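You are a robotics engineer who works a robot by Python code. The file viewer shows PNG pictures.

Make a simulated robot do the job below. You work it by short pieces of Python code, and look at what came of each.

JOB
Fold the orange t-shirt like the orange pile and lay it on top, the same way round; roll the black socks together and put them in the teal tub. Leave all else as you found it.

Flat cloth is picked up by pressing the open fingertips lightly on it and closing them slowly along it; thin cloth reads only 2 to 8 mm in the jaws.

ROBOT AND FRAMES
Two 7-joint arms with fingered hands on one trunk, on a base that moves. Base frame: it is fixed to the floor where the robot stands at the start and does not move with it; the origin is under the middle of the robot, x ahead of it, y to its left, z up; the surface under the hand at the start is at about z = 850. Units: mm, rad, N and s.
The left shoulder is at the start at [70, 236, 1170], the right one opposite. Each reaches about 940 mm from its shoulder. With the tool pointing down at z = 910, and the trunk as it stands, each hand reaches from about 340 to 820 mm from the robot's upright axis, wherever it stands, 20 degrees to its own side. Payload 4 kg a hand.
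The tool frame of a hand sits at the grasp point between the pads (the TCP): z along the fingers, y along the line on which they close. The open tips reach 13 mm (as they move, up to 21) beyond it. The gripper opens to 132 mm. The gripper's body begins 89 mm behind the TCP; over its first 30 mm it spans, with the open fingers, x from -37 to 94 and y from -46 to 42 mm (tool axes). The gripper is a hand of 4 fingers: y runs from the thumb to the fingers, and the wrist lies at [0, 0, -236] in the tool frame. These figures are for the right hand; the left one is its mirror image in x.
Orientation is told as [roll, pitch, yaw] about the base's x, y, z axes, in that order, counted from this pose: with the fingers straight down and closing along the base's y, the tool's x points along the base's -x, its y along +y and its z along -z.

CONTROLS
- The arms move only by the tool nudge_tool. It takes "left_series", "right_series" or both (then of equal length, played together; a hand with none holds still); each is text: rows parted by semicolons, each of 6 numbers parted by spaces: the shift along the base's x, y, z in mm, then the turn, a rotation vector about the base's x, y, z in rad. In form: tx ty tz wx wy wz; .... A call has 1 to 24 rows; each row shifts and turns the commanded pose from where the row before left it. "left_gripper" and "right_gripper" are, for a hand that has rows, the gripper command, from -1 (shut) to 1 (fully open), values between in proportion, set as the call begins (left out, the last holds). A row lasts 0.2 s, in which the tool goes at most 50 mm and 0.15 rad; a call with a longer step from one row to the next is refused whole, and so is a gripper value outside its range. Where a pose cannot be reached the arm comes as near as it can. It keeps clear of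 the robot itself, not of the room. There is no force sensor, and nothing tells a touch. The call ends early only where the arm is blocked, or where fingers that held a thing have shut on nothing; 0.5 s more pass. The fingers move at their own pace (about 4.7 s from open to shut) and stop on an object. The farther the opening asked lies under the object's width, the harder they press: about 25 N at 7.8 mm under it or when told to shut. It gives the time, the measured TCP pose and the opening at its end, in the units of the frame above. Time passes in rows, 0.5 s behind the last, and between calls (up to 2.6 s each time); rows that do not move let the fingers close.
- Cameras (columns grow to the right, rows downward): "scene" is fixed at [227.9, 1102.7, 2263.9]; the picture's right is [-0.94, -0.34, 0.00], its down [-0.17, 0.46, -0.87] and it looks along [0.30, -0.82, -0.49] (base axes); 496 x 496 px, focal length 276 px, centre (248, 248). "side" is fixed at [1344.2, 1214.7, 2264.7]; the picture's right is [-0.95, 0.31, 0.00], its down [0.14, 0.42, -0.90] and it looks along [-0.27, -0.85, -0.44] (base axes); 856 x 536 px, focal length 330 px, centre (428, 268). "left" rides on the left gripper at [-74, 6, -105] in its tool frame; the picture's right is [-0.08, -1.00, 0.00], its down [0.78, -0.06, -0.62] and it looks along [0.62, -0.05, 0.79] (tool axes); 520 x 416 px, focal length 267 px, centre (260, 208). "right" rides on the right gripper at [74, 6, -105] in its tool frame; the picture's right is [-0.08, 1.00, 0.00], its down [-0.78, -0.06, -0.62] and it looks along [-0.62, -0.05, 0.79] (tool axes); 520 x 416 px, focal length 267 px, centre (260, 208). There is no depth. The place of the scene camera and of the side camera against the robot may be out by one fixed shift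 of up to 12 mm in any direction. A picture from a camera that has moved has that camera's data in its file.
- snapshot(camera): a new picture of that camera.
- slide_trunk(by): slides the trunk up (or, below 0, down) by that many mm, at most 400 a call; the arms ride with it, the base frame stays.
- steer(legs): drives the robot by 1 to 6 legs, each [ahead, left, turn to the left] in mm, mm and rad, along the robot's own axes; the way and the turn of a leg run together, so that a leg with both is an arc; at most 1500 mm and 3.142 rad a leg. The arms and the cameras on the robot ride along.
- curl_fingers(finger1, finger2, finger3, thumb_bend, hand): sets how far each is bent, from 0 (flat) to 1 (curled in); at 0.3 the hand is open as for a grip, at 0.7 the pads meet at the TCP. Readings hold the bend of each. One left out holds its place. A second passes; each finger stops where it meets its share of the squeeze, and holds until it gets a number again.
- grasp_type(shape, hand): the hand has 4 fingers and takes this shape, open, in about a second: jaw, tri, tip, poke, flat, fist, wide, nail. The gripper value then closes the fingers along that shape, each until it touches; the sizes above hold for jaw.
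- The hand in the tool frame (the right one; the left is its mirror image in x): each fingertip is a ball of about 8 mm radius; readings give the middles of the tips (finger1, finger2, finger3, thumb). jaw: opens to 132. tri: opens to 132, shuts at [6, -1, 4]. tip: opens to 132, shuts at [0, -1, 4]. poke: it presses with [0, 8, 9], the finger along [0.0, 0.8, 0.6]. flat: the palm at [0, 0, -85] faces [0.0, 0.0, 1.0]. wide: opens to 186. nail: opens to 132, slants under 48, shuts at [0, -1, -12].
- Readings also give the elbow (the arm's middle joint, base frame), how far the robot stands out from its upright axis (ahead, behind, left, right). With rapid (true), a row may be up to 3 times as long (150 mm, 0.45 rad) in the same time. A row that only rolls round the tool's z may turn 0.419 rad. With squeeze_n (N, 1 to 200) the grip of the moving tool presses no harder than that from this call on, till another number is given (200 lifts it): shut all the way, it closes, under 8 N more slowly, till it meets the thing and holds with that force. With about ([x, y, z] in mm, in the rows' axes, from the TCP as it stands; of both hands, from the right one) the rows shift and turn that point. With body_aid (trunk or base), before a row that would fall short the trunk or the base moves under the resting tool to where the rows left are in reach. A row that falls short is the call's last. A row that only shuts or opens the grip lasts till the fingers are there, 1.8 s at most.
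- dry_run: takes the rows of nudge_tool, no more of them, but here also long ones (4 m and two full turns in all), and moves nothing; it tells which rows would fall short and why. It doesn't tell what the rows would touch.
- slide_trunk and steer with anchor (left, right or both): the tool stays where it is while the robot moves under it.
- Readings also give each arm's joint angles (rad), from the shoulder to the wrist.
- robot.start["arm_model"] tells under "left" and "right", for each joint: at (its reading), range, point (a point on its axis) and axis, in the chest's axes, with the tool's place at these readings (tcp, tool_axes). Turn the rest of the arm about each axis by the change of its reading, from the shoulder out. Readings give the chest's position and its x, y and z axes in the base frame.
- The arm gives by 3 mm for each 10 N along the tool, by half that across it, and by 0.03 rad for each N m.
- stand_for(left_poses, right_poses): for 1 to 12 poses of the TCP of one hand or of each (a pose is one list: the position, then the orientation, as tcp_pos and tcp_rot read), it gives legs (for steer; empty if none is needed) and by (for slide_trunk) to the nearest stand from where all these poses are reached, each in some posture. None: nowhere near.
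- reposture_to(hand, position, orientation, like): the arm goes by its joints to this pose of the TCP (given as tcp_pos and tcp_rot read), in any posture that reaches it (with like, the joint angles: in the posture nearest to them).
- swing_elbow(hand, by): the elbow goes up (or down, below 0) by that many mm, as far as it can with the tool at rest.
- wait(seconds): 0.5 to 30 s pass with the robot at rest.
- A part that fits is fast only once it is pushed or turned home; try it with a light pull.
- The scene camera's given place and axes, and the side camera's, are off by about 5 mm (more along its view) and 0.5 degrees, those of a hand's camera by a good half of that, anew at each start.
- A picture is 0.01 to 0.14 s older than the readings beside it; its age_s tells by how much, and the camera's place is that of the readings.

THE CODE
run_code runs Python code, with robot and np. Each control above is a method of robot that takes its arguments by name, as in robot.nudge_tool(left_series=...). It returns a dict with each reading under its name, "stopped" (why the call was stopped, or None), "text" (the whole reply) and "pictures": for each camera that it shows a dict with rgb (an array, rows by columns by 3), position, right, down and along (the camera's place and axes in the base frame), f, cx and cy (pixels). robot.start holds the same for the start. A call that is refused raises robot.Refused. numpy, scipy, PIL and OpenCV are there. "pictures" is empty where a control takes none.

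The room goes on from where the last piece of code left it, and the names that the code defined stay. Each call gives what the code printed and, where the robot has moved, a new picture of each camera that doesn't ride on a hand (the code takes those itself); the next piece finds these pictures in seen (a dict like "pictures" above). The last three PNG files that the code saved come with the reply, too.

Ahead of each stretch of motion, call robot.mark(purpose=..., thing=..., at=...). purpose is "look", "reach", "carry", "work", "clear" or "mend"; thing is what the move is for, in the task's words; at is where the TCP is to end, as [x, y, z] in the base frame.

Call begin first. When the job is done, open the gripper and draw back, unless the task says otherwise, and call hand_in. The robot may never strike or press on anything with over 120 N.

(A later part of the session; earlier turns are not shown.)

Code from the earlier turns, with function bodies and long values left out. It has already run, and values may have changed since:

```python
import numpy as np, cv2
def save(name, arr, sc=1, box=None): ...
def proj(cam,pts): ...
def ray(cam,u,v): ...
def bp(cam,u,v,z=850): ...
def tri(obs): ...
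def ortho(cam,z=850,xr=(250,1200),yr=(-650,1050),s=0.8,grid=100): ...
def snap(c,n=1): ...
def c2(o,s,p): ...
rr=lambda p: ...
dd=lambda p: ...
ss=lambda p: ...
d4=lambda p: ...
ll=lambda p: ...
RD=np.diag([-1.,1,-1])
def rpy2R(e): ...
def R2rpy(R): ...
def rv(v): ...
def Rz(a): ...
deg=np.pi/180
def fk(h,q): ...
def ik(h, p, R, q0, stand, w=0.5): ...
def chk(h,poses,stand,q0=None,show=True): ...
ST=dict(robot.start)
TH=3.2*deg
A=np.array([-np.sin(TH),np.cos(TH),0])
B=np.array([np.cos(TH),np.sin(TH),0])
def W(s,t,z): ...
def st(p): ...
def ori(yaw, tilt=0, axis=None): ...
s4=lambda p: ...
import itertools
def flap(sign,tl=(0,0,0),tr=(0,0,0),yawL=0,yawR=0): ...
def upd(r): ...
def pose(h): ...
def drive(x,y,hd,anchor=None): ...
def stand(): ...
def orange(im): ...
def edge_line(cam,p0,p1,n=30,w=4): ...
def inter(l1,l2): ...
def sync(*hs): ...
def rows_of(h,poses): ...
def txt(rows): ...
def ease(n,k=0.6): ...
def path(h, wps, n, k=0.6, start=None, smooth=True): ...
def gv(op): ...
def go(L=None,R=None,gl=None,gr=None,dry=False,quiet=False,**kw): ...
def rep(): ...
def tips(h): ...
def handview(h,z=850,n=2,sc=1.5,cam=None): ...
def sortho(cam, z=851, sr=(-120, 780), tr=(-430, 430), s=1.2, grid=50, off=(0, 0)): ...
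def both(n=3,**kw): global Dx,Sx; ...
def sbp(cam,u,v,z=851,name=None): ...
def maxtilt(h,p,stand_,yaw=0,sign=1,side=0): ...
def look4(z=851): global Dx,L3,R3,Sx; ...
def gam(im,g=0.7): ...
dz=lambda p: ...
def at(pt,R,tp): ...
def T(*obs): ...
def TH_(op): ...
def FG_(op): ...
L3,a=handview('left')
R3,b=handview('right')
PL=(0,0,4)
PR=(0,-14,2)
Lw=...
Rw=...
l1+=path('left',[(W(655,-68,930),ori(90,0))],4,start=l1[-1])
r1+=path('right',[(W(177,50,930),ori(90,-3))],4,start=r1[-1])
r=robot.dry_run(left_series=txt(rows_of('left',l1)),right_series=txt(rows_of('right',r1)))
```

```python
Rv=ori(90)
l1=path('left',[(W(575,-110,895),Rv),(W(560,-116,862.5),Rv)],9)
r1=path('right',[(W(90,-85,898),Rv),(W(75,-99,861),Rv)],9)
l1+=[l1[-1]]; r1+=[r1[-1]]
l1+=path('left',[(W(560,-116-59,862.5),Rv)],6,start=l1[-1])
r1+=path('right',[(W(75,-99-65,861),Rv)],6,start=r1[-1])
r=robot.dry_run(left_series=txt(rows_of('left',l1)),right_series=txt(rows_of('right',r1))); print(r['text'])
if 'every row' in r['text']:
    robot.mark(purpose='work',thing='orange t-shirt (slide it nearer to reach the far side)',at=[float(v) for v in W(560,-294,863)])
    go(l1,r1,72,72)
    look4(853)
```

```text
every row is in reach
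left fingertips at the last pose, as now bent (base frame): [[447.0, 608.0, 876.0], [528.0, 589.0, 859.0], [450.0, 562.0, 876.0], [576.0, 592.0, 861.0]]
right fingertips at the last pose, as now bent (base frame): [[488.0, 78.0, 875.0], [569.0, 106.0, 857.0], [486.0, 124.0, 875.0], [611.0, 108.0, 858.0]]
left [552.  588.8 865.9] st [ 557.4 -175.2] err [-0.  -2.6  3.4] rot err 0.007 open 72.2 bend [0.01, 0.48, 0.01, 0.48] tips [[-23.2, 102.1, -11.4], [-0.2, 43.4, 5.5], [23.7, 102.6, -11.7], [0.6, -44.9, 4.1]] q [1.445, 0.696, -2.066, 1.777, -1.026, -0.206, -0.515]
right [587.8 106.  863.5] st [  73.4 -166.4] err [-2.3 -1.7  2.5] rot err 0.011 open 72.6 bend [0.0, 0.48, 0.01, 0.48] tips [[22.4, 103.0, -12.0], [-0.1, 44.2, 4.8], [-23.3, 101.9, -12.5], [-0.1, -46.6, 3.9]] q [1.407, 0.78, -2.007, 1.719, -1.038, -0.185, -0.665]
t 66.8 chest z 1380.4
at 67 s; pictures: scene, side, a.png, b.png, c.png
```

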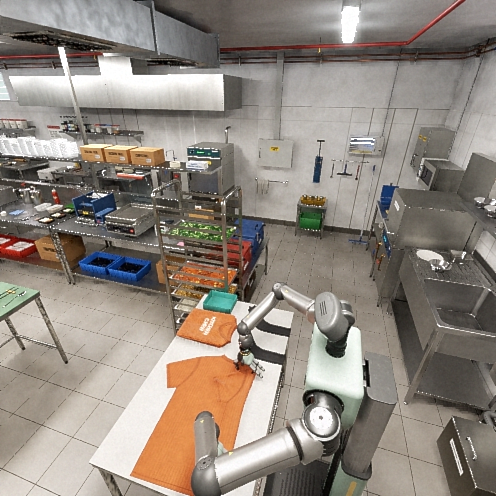

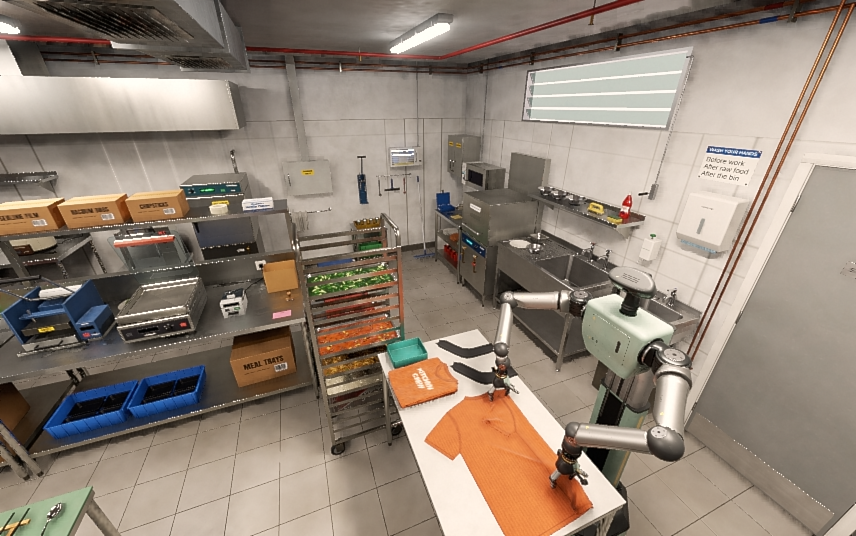

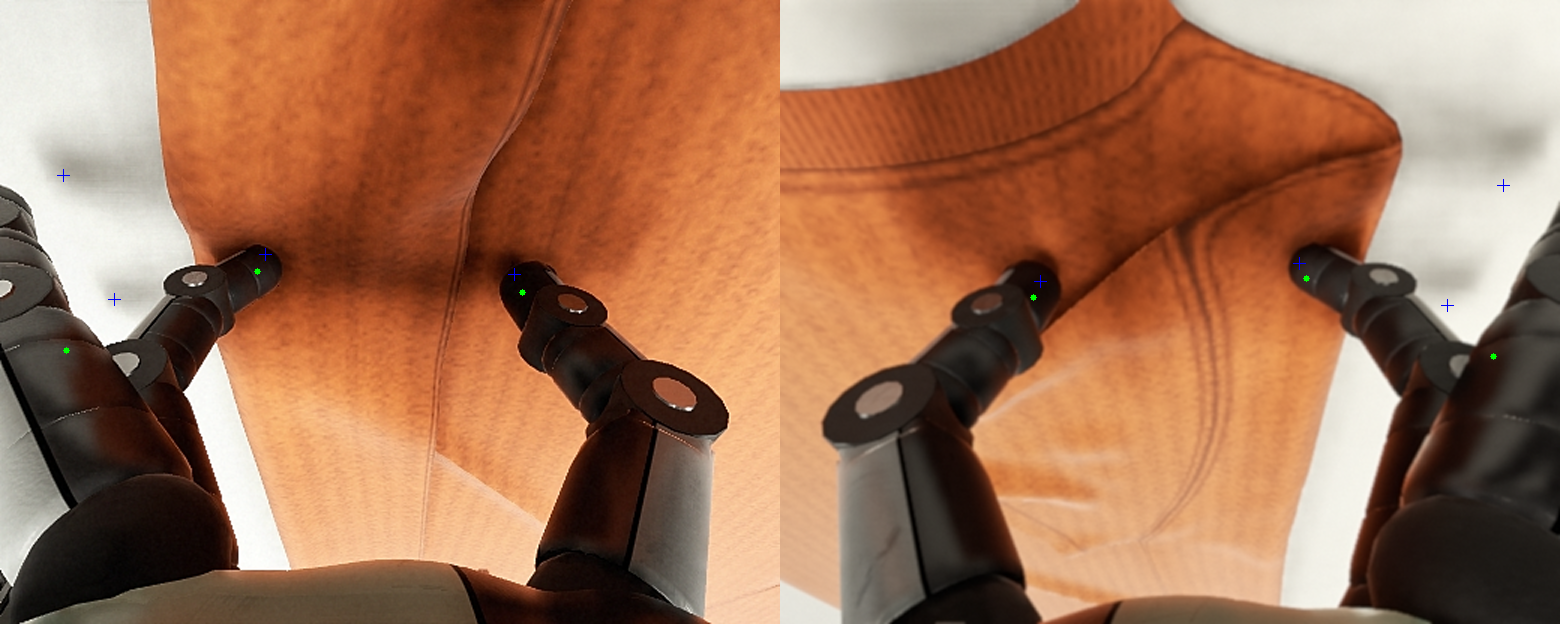

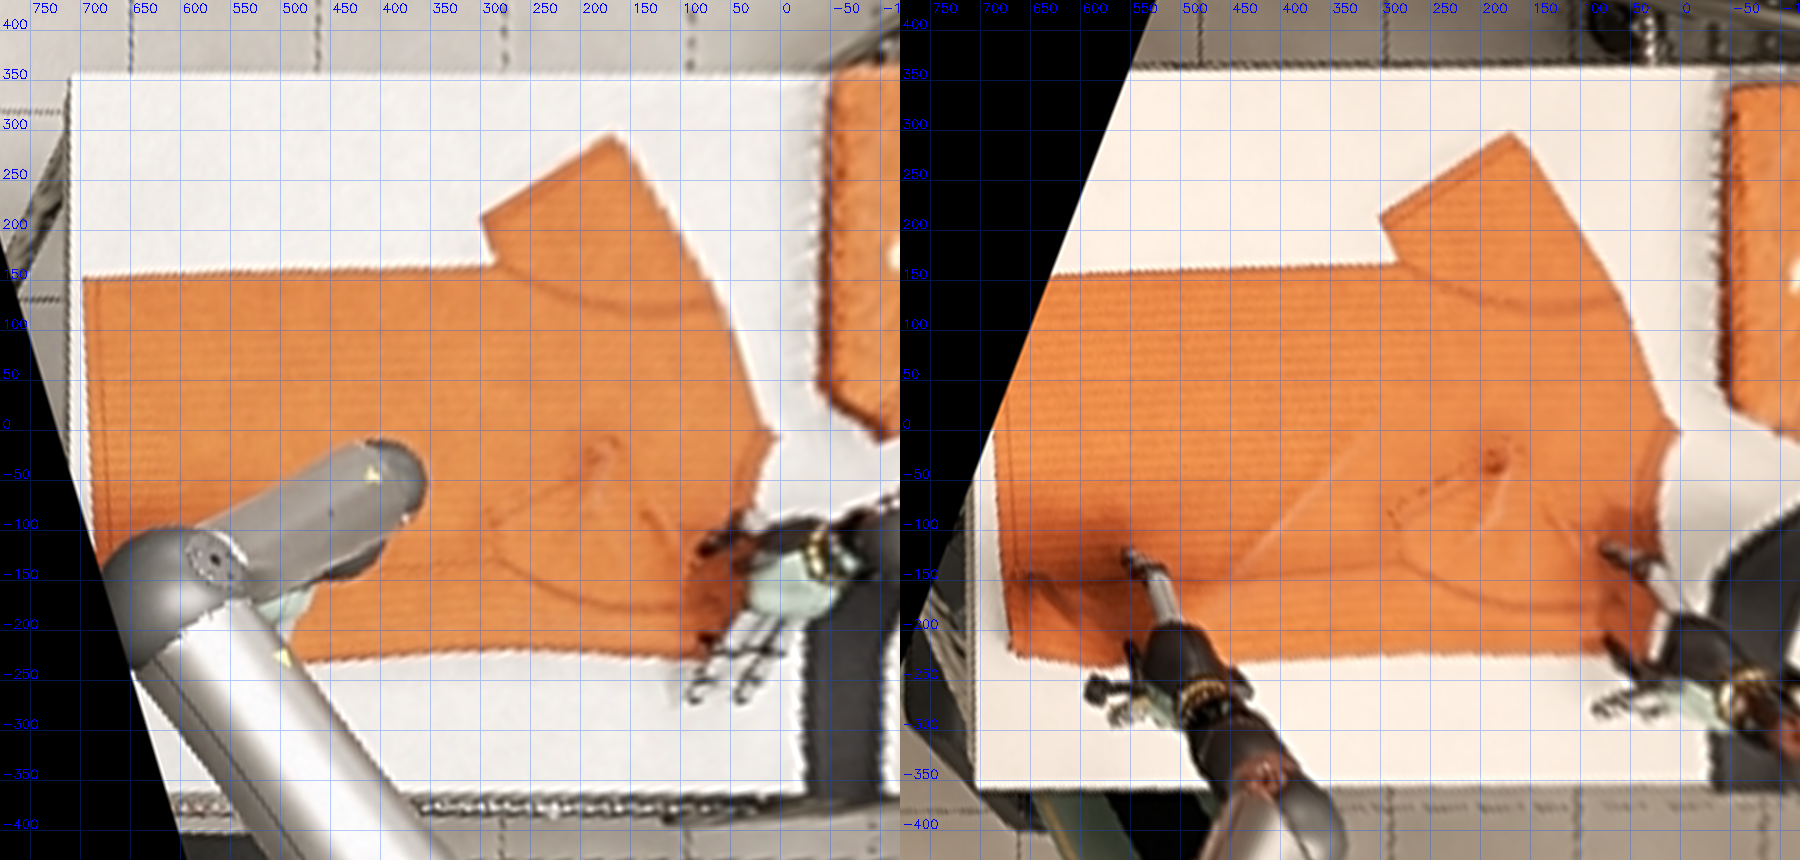

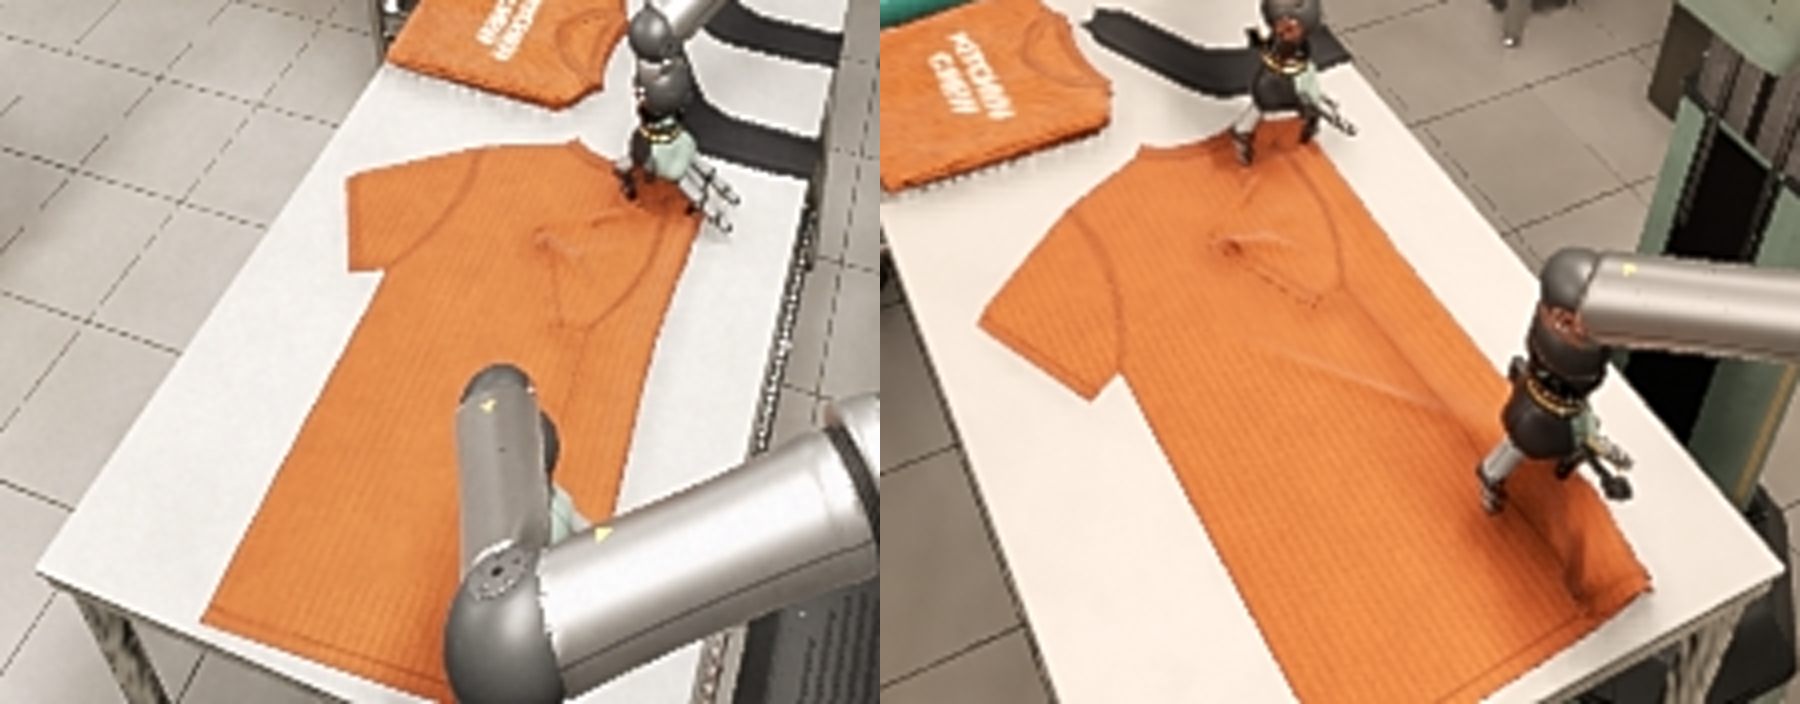

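```python
l1=path('left',[(W(562,-294,863.5),Rv)],10); r1=path('right',[(W(77,-292,861.5),Rv)],10)
r=robot.dry_run(left_series=txt(rows_of('left',l1)),right_series=txt(rows_of('right',r1))); print(r['text'])
if 'every row' in r['text']:
    go(l1,r1)
    look4(852)
```

```text
every row is in reach
left fingertips at the last pose, as now bent (base frame): [[328.0, 603.0, 877.0], [388.0, 583.0, 860.0], [331.0, 557.0, 877.0], [477.0, 588.0, 861.0]]
right fingertips at the last pose, as now bent (base frame): [[360.0, 73.0, 875.0], [418.0, 99.0, 858.0], [358.0, 119.0, 875.0], [507.0, 104.0, 859.0]]
left [433.  584.4 866.9] st [ 559.7 -294.2] err [-0.1 -2.3  3.4] rot err 0.007 open 71.7 bend [0.01, 0.48, 0.01, 0.48] tips [[-23.2, 102.1, -11.4], [-0.2, 43.4, 5.5], [23.7, 102.6, -11.7], [0.6, -44.9, 4.1]] q [1.405, 0.822, -2.135, 2.135, -1.025, -0.445, -0.344]
right [460.8 101.  864. ] st [  75.5 -293.4] err [-1.4 -1.6  2.5] rot err 0.013 open 72.6 bend [0.0, 0.48, 0.01, 0.48] tips [[22.4, 103.0, -12.0], [-0.1, 44.2, 4.8], [-23.3, 101.9, -12.5], [-0.1, -46.6, 3.9]] q [1.36, 0.953, -2.073, 2.11, -1.023, -0.428, -0.51]
t 69.3 chest z 1379.4
at 69 s; pictures: scene, side, a.png, b.png, c.png
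```

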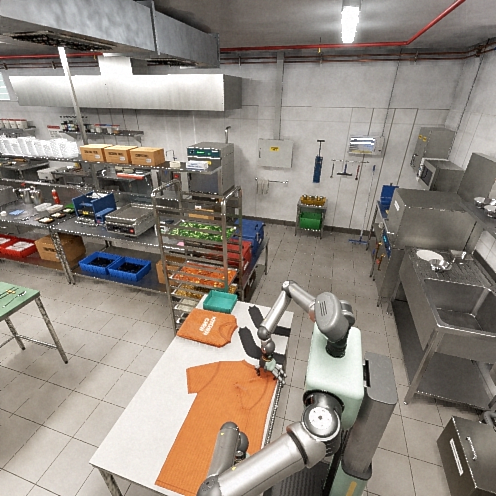

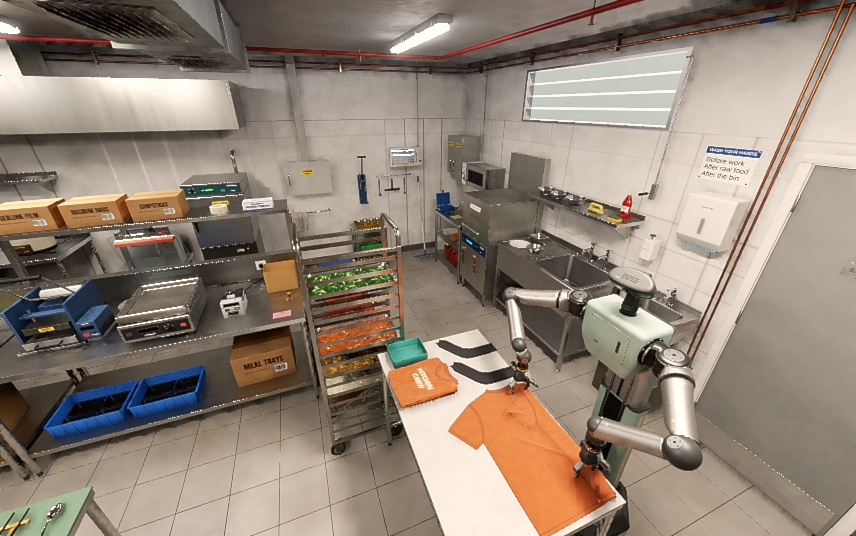

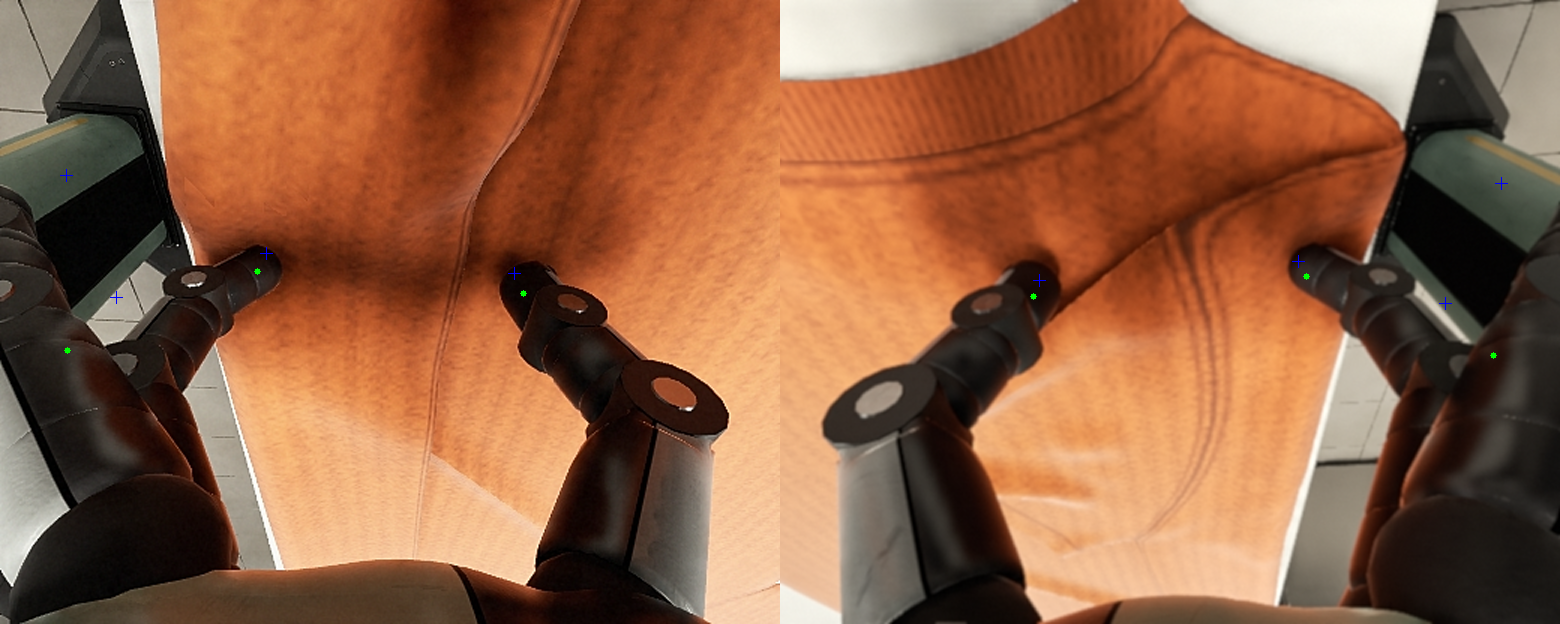

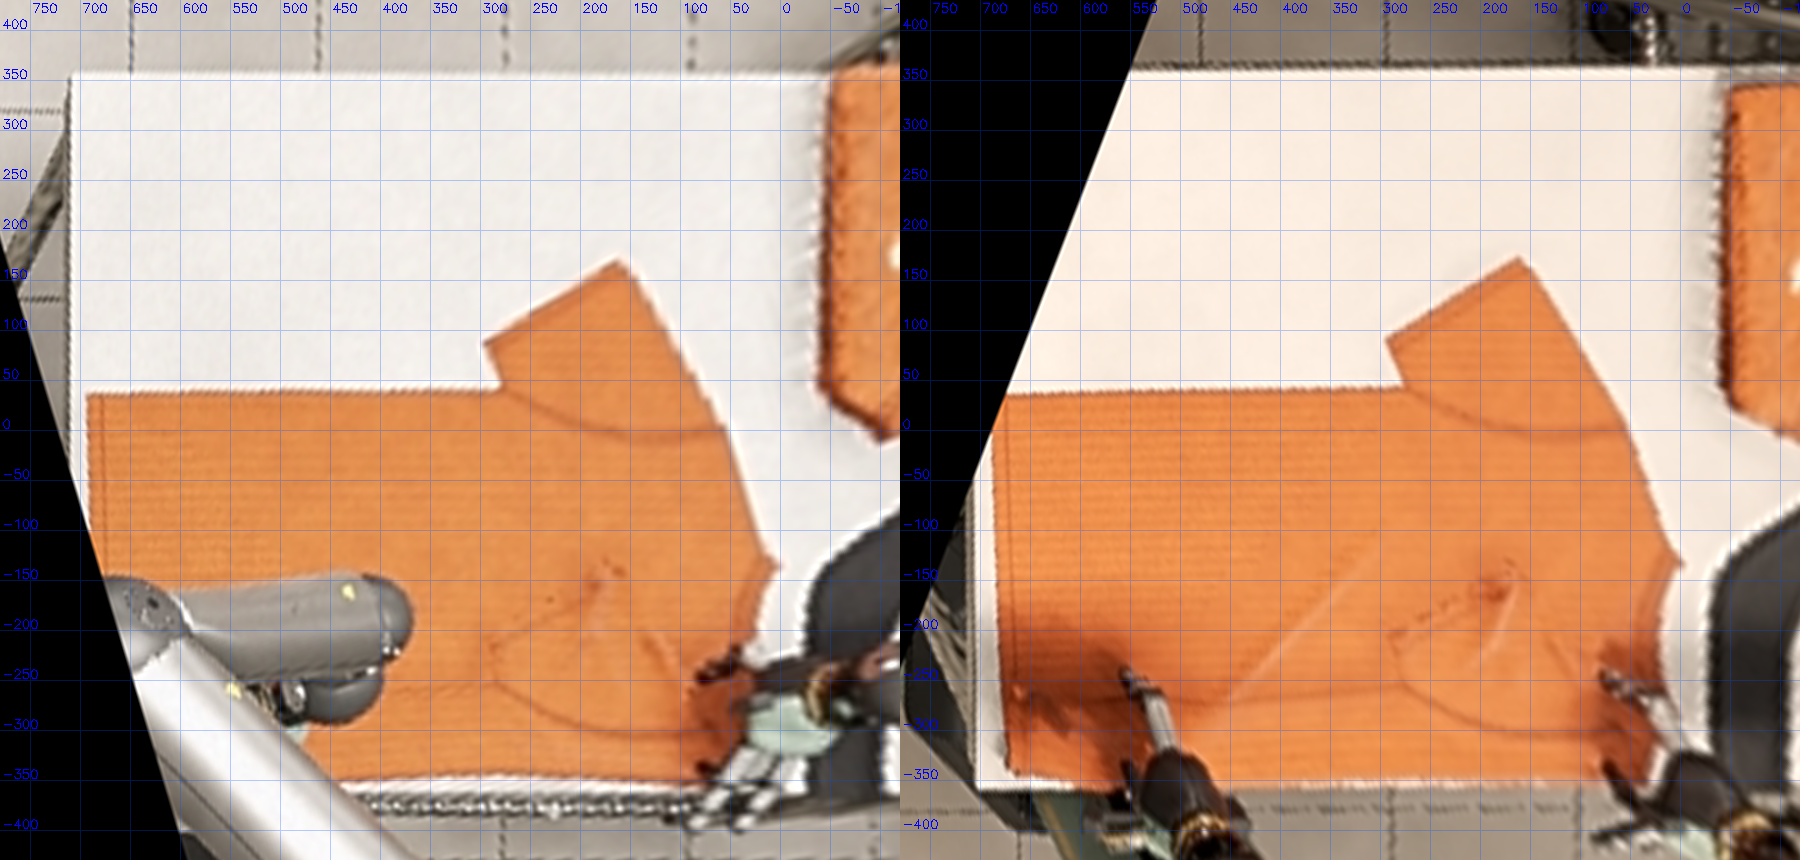

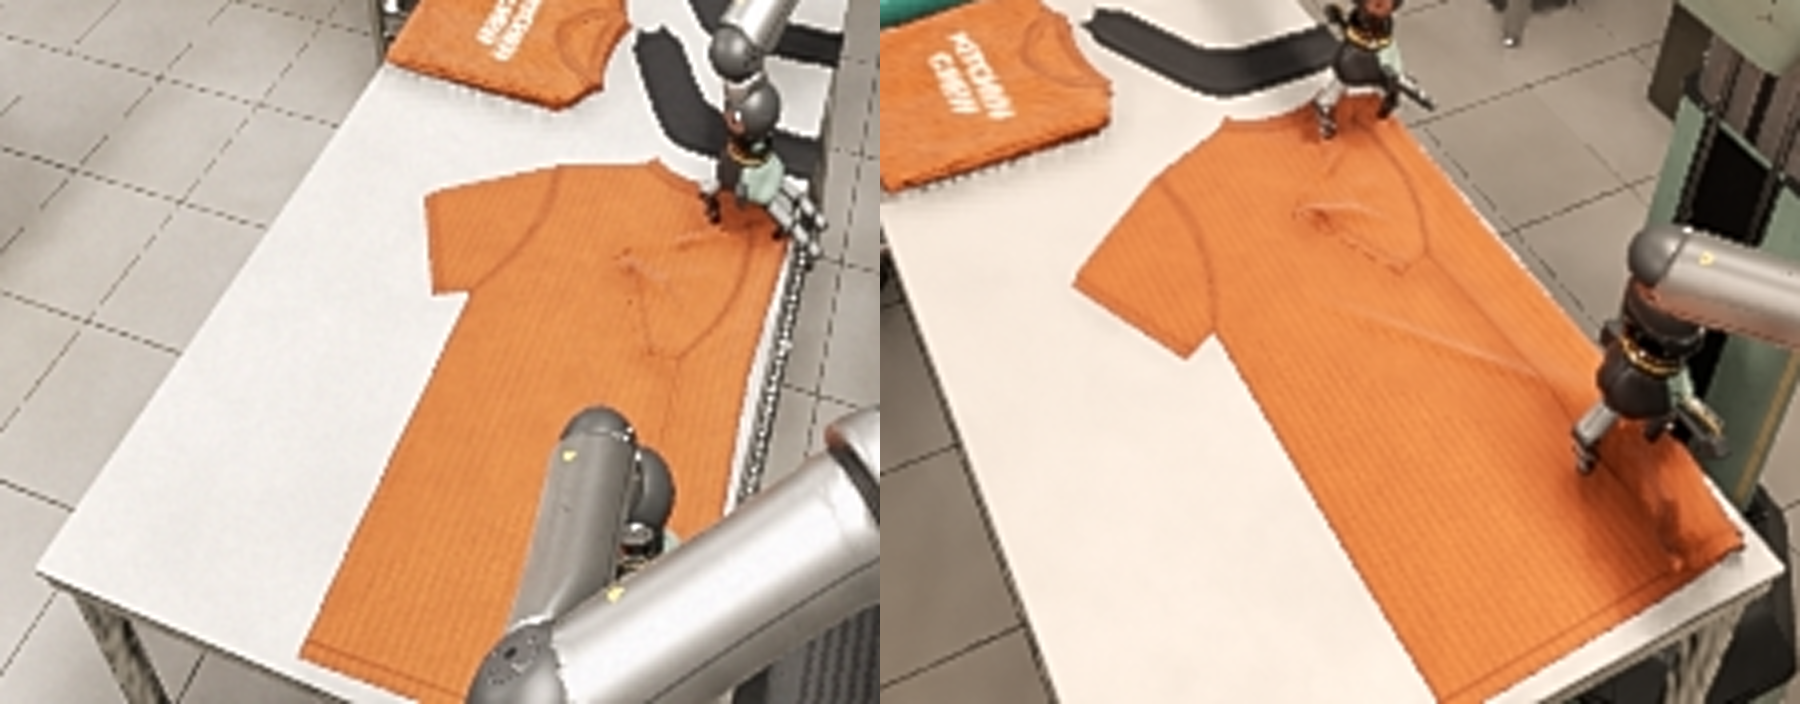

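```python
def stand_st(s,t,hd,z): p=W(s,t,0); return (p[0],p[1],TH+hd*deg,z)
print('axis now',st(ST['robot x, y, heading'][:2]),(ST['robot x, y, heading'][2]-TH)/deg)
nS=0.519*A+0.855*B; eS=0.855*A-0.519*B
yawS=90+31.3
def oriS(lean,tilt=0,yaw=yawS): return rv(A*tilt*deg)@rv(nS*(-lean)*deg)@Rz(TH+yaw*deg)@RD
print(oriS(8)[:,2]@eS, oriS(8)[:,1]@nS)
Lp=[(W(668,18,900),ori(90)),(W(668,18,862),ori(90)),(W(668,-60,942),ori(90,-8)),(W(668,-140,883),ori(90,-8)),(W(668,-185,868),ori(90,0))]
Rp=[(W(185,133,895),oriS(8)),(W(185,133,862),oriS(8)),(W(183,30,975),oriS(6,-6)),(W(180,-62,1040),oriS(4,-12)),(W(180,-160,1000),oriS(0,-12)),(W(180,-255,890),oriS(0,-8)),(W(180,-300,868),oriS(0,0))]
for s_,t_,hd,z in itertools.product([339,400],[-636,-646],[0,8,14],[1230,1270,1310]):
    if (hd==0)!=(t_==-636): continue
    sd=stand_st(s_,t_,hd,z)
    print(s_,t_,hd,z,'%.0f %.0f'%(chk('left',Lp,sd,show=False)[1],chk('right',Rp,sd,show=False)[1]))
```

```text
axis now [ 339.3 -635.8] -0.507098362885131
-0.13922664692985107 -1.0001927188290154
339 -636 0 1230 0 28
339 -636 0 1270 0 32
339 -636 0 1310 0 39
339 -646 8 1230 0 10
339 -646 8 1270 0 14
339 -646 8 1310 0 20
339 -646 14 1230 2 23
339 -646 14 1270 5 3
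339 -646 14 1310 11 1
400 -636 0 1230 0 22
400 -636 0 1270 0 26
400 -636 0 1310 0 33
400 -646 8 1230 0 9
400 -646 8 1270 0 8
400 -646 8 1310 0 14
400 -646 14 1230 0 28
400 -646 14 1270 2 8
400 -646 14 1310 8 0
at 69 s; pictures: none, as the robot has not moved
```

```python
Rp=[(W(186,130,885),oriS(10)),(W(186,130,862),oriS(10)),(W(183,30,975),oriS(6,-6)),(W(180,-62,1035),oriS(4,-12)),(W(180,-160,995),oriS(0,-10)),(W(180,-250,890),oriS(0,-5)),(W(180,-295,868),oriS(0,0))]
for s_,t_,hd,z in itertools.product([380,420],[-644],[10,12],[1265,1290]):
    sd=stand_st(s_,t_,hd,z)
    print(s_,t_,hd,z,'%.0f %.0f'%(chk('left',Lp,sd,show=False)[1],chk('right',Rp,sd,show=False)[1]))
sd=stand_st(400,-644,11.5,1280); chk('left',Lp,sd); chk('right',Rp,sd)
```

```text
380 -644 10 1265 0 0
380 -644 10 1290 0 0
380 -644 12 1265 0 1
380 -644 12 1290 0 0
420 -644 10 1265 0 0
420 -644 10 1290 0 0
420 -644 12 1265 0 0
420 -644 12 1290 0 0
left [739. 710. 900.] err 0.0 0.000 1.70 -0.03 -2.54 0.76 -0.88 0.75 -0.76
left [739. 710. 862.] err 0.0 0.000 1.60 -0.06 -2.54 0.66 -0.88 0.74 -0.80
left [661. 706. 942.] err 0.0 0.000 1.97 0.30 -2.37 1.52 -0.84 0.29 -0.54
left [581. 701. 883.] err 0.0 0.000 1.92 0.41 -2.41 1.80 -0.78 0.05 -0.45
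left [536. 699. 868.] err 0.0 0.000 1.91 0.40 -2.42 1.82 -0.82 0.14 -0.43
right [877. 235. 885.] err 0.0 0.000 1.65 0.26 -2.54 0.68 -0.98 0.57 -1.30
right [877. 235. 862.] err 0.0 0.000 1.58 0.24 -2.54 0.62 -0.95 0.58 -1.31
right [778. 226. 975.] err 0.0 0.000 2.07 0.64 -2.43 1.55 -1.03 0.22 -1.06
right [ 686.  218. 1035.] err 0.0 0.000 2.33 0.86 -2.41 2.03 -1.15 0.08 -0.87
right [588. 213. 995.] err 0.0 0.000 2.36 1.02 -2.46 2.32 -1.15 -0.01 -0.76
right [498. 208. 890.] err 0.0 0.000 2.06 1.02 -2.54 2.43 -1.01 -0.30 -0.69
right [453. 205. 868.] err 0.0 0.000 1.97 1.02 -2.54 2.46 -1.00 -0.32 -0.67
at 69 s; pictures: none, as the robot has not moved
```

```python
def before(ps,new,old=None):
    old=stand() if old is None else old
    p,R=ps; Rr=Rz(old[2]-new[2])
    return (np.array([old[0],old[1],old[3]])+Rr@(np.array(p)-np.array([new[0],new[1],new[3]])),Rr@R)
sd=stand_st(400,-646,11,1280)
Lh=before((W(668,10,905),ori(90)),sd); Rh=before((W(186,122,905),oriS(10)),sd)
l1=path('left',[(W(570,-280,900),Rv),Lh],14); r1=path('right',[(W(80,-275,900),Rv),Rh],14)
r=robot.dry_run(left_series=txt(rows_of('left',l1)),right_series=txt(rows_of('right',r1))); print(r['text'])
if 'every row' in r['text']:
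    robot.mark(purpose='reach',thing='orange t-shirt (far hem corner and far sleeve)',at=[float(v) for v in W(186,130,863)])
    go(l1,r1,23,23,quiet=True)
    r=drive(*sd[:3]); print(ST['robot x, y, heading'],sd)
    upd(robot.slide_trunk(by=float(1280-ST['chest position'][2]))); sync(); rep()
    look4(852)
```

```text
every row is in reach
left fingertips at the last pose, as now bent (base frame): [[692.0, 553.0, 1018.0], [748.0, 521.0, 1000.0], [686.0, 507.0, 1017.0], [836.0, 509.0, 1001.0]]
right fingertips at the last pose, as now bent (base frame): [[746.0, -37.0, 1022.0], [792.0, 4.0, 1001.0], [729.0, 5.0, 1014.0], [875.0, 39.0, 1002.0]]
[90.9, 402.4, 0.252] (np.float64(90.67866434117468), np.float64(405.3156134472086), 0.24783675378319478, 1280)
left [729.  709.4 906.1] st [668.    8.3] err [0. 0. 0.] rot err 0.000 open 23.3 bend [0.02, 0.63, 0.01, 0.63] tips [[-23.2, 100.5, -9.9], [0.0, 19.3, 5.7], [23.7, 102.6, -11.7], [0.5, -21.0, 1.8]] q [1.627, 0.049, -2.135, 0.675, -1.243, 0.463, -1.075]
right [869.  235.2 906.1] st [186.7 121.6] err [0. 0. 0.] rot err 0.000 open 21.9 bend [0.01, 0.63, 0.01, 0.63] tips [[23.0, 102.6, -11.8], [0.2, 18.4, 5.2], [-22.0, 103.5, -11.4], [-0.1, -20.7, 4.0]] q [1.637, 0.318, -2.222, 0.672, -1.208, 0.353, -1.492]
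t 76.8 chest z 1280.1
at 77 s; pictures: scene, side, a.png, b.png, c.png
```

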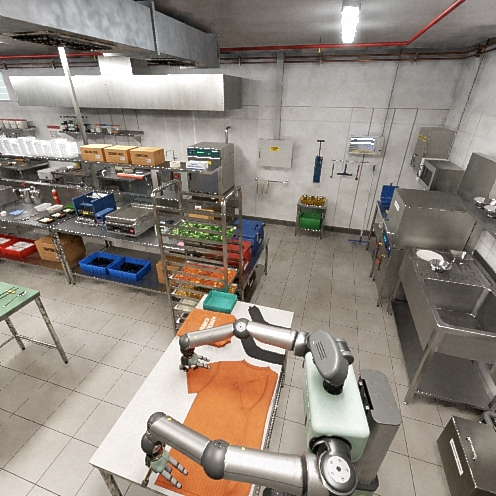

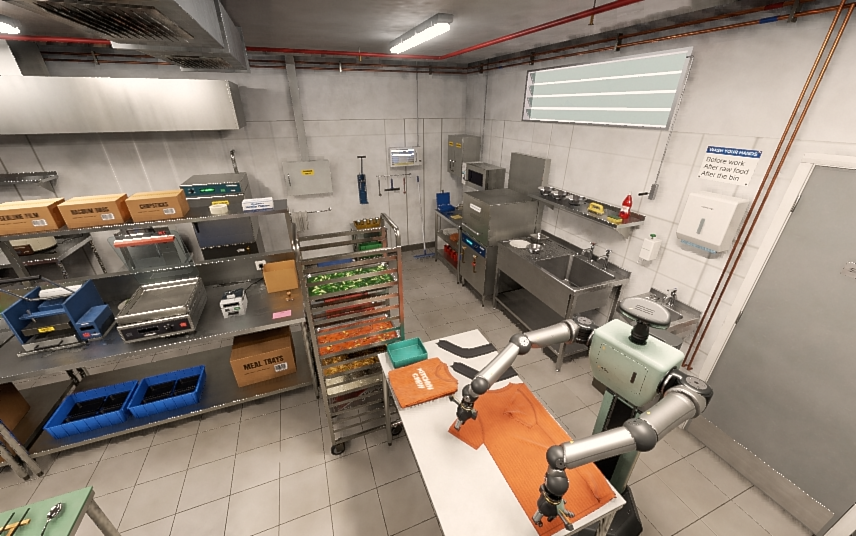

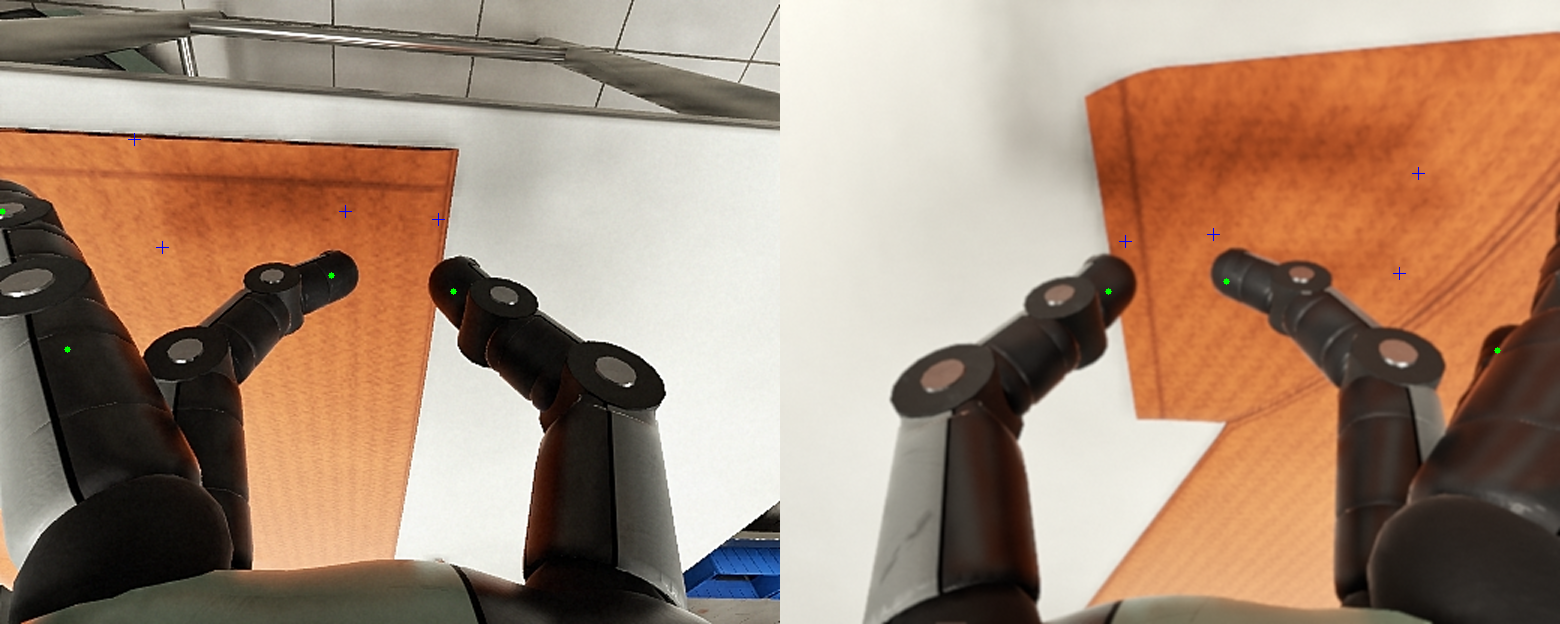

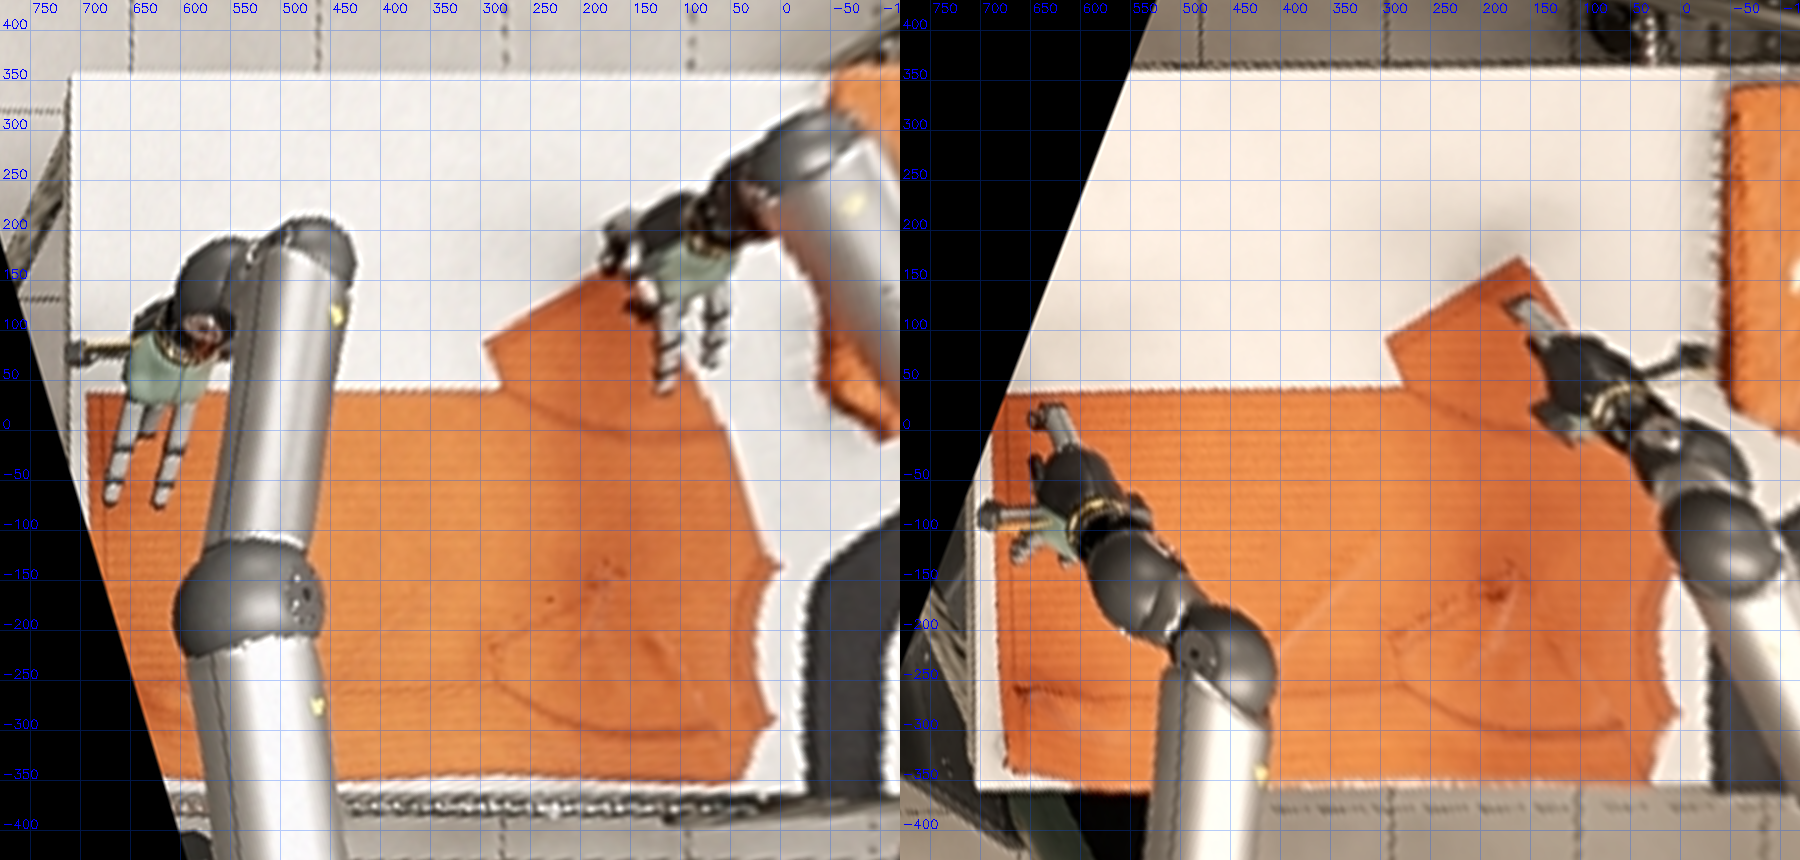

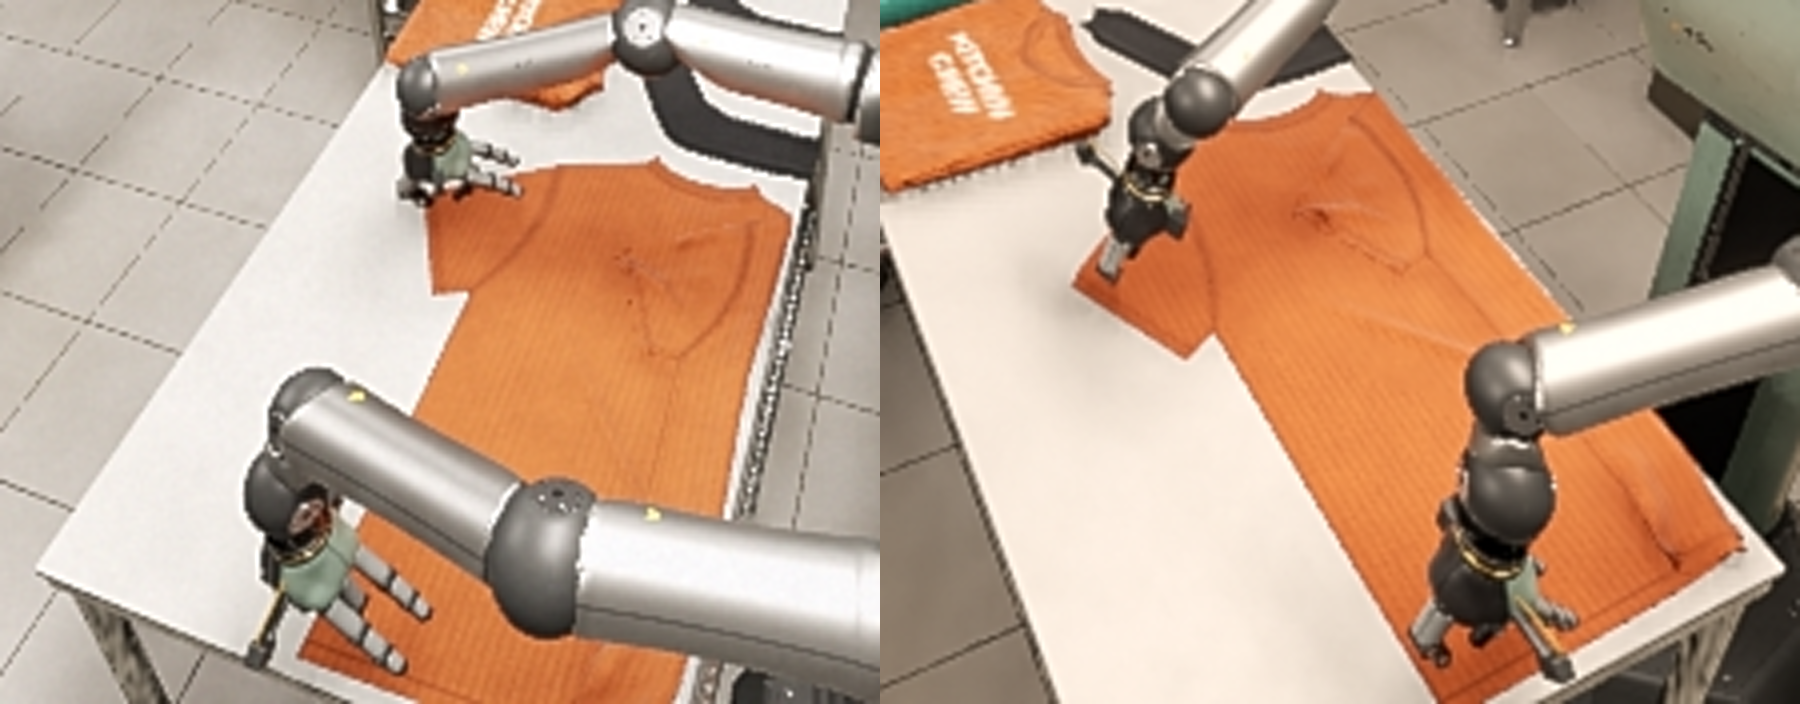

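```python
print('hem corner',sbp(L3,459/1.5,149/1.5,852),sbp(L3,397/1.5,555/1.5,852),'tip',sbp(R3,(1086-780)/1.5,96/1.5,852),'low',sbp(R3,(1137-780)/1.5,418/1.5,852))
print([st(t) for t in tips('left')[[1,3]]],[st(t) for t in tips('right')[[1,3]]])
Rl=ori(90,1.5); Rr=rv(eS*1.5*deg)@oriS(10)
fl=W(670,-8,856.5); fr=tips('right')[1]+6*nS-8*eS; fr[2]=855
l1=path('left',[at(fl,Rl,FG_(23))],5); r1=path('right',[at(fr,Rr,FG_(22))],5)
l2=[at(fl+[0,0,0.5],Rl,FG_(max(23-5.6*(i+1),2))) for i in range(6)]
r2=[at(fr+[0,0,0.5],Rr,FG_(max(22-5.6*(i+1),2))) for i in range(6)]
pl,pr=l2[-1][0],r2[-1][0]
l2+=[(pl+[0,0,3],Rl),(pl+[0,0,6],Rl),(pl-B*3+[0,0,12],Rl),(pl-B*8+[0,0,20],ori(90))]
r2+=[(pr+[0,0,3],Rr),(pr+[0,0,7],Rr),(pr-B*5+[0,0,16],Rr),(pr-B*15+[0,0,30],oriS(9))]
r=robot.dry_run(left_series=txt(rows_of('left',l1+l2)),right_series=txt(rows_of('right',r1+r2))); print(r['text'])
if 'every row' in r['text']:
    go(l1,r1); print(tips('left')[[1,3]],tips('right')[[1,3]])
    L3,a=handview('left'); R3,b=handview('right'); save('a.png',np.hstack([a,b]))
```

```text
hem corner [698.1  32.5] [323.6  42.7] tip [151.2 176. ] low [288.  92.]
[array([667.9, -11. ]), array([667.6,  29.3])] [array([176.2, 106.4]), array([197. , 139.6])]
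every row is in reach
left fingertips at the last pose, as now bent (base frame): [[611.0, 728.0, 892.0], [695.0, 710.0, 877.0], [612.0, 682.0, 894.0], [735.0, 712.0, 879.0]]
right fingertips at the last pose, as now bent (base frame): [[783.0, 151.0, 905.0], [841.0, 215.0, 885.0], [757.0, 188.0, 898.0], [874.0, 238.0, 886.0]]
left [732.4 712.4 861.4] st [670.8  11.9] err [0.5 0.8 0.6] rot err 0.006 open 23.6 bend [0.02, 0.64, 0.01, 0.63] tips [[-23.2, 100.5, -9.9], [0.0, 19.3, 5.7], [23.7, 102.6, -11.7], [0.5, -21.0, 1.8]] q [1.506, -0.096, -2.382, 0.4, -1.143, 0.703, -1.098]
right [881.7 233.6 864.6] st [184.4 134.2] err [2.8 1.6 5.4] rot err 0.007 open 22.6 bend [0.01, 0.63, 0.01, 0.63] tips [[23.0, 102.6, -11.8], [-0.4, 19.9, 5.0], [-22.0, 103.5, -11.4], [0.4, -19.6, 3.8]] q [1.475, 0.122, -2.555, 0.307, -1.065, 0.7, -1.461]
t 78.3 chest z 1280.4
[[713.  711.4 856.2]
 [753.3 712.9 859. ]] [[865.5 221.8 860.1]
 [898.4 243.8 860.5]]
at 78 s; pictures: scene, side, a.png
```

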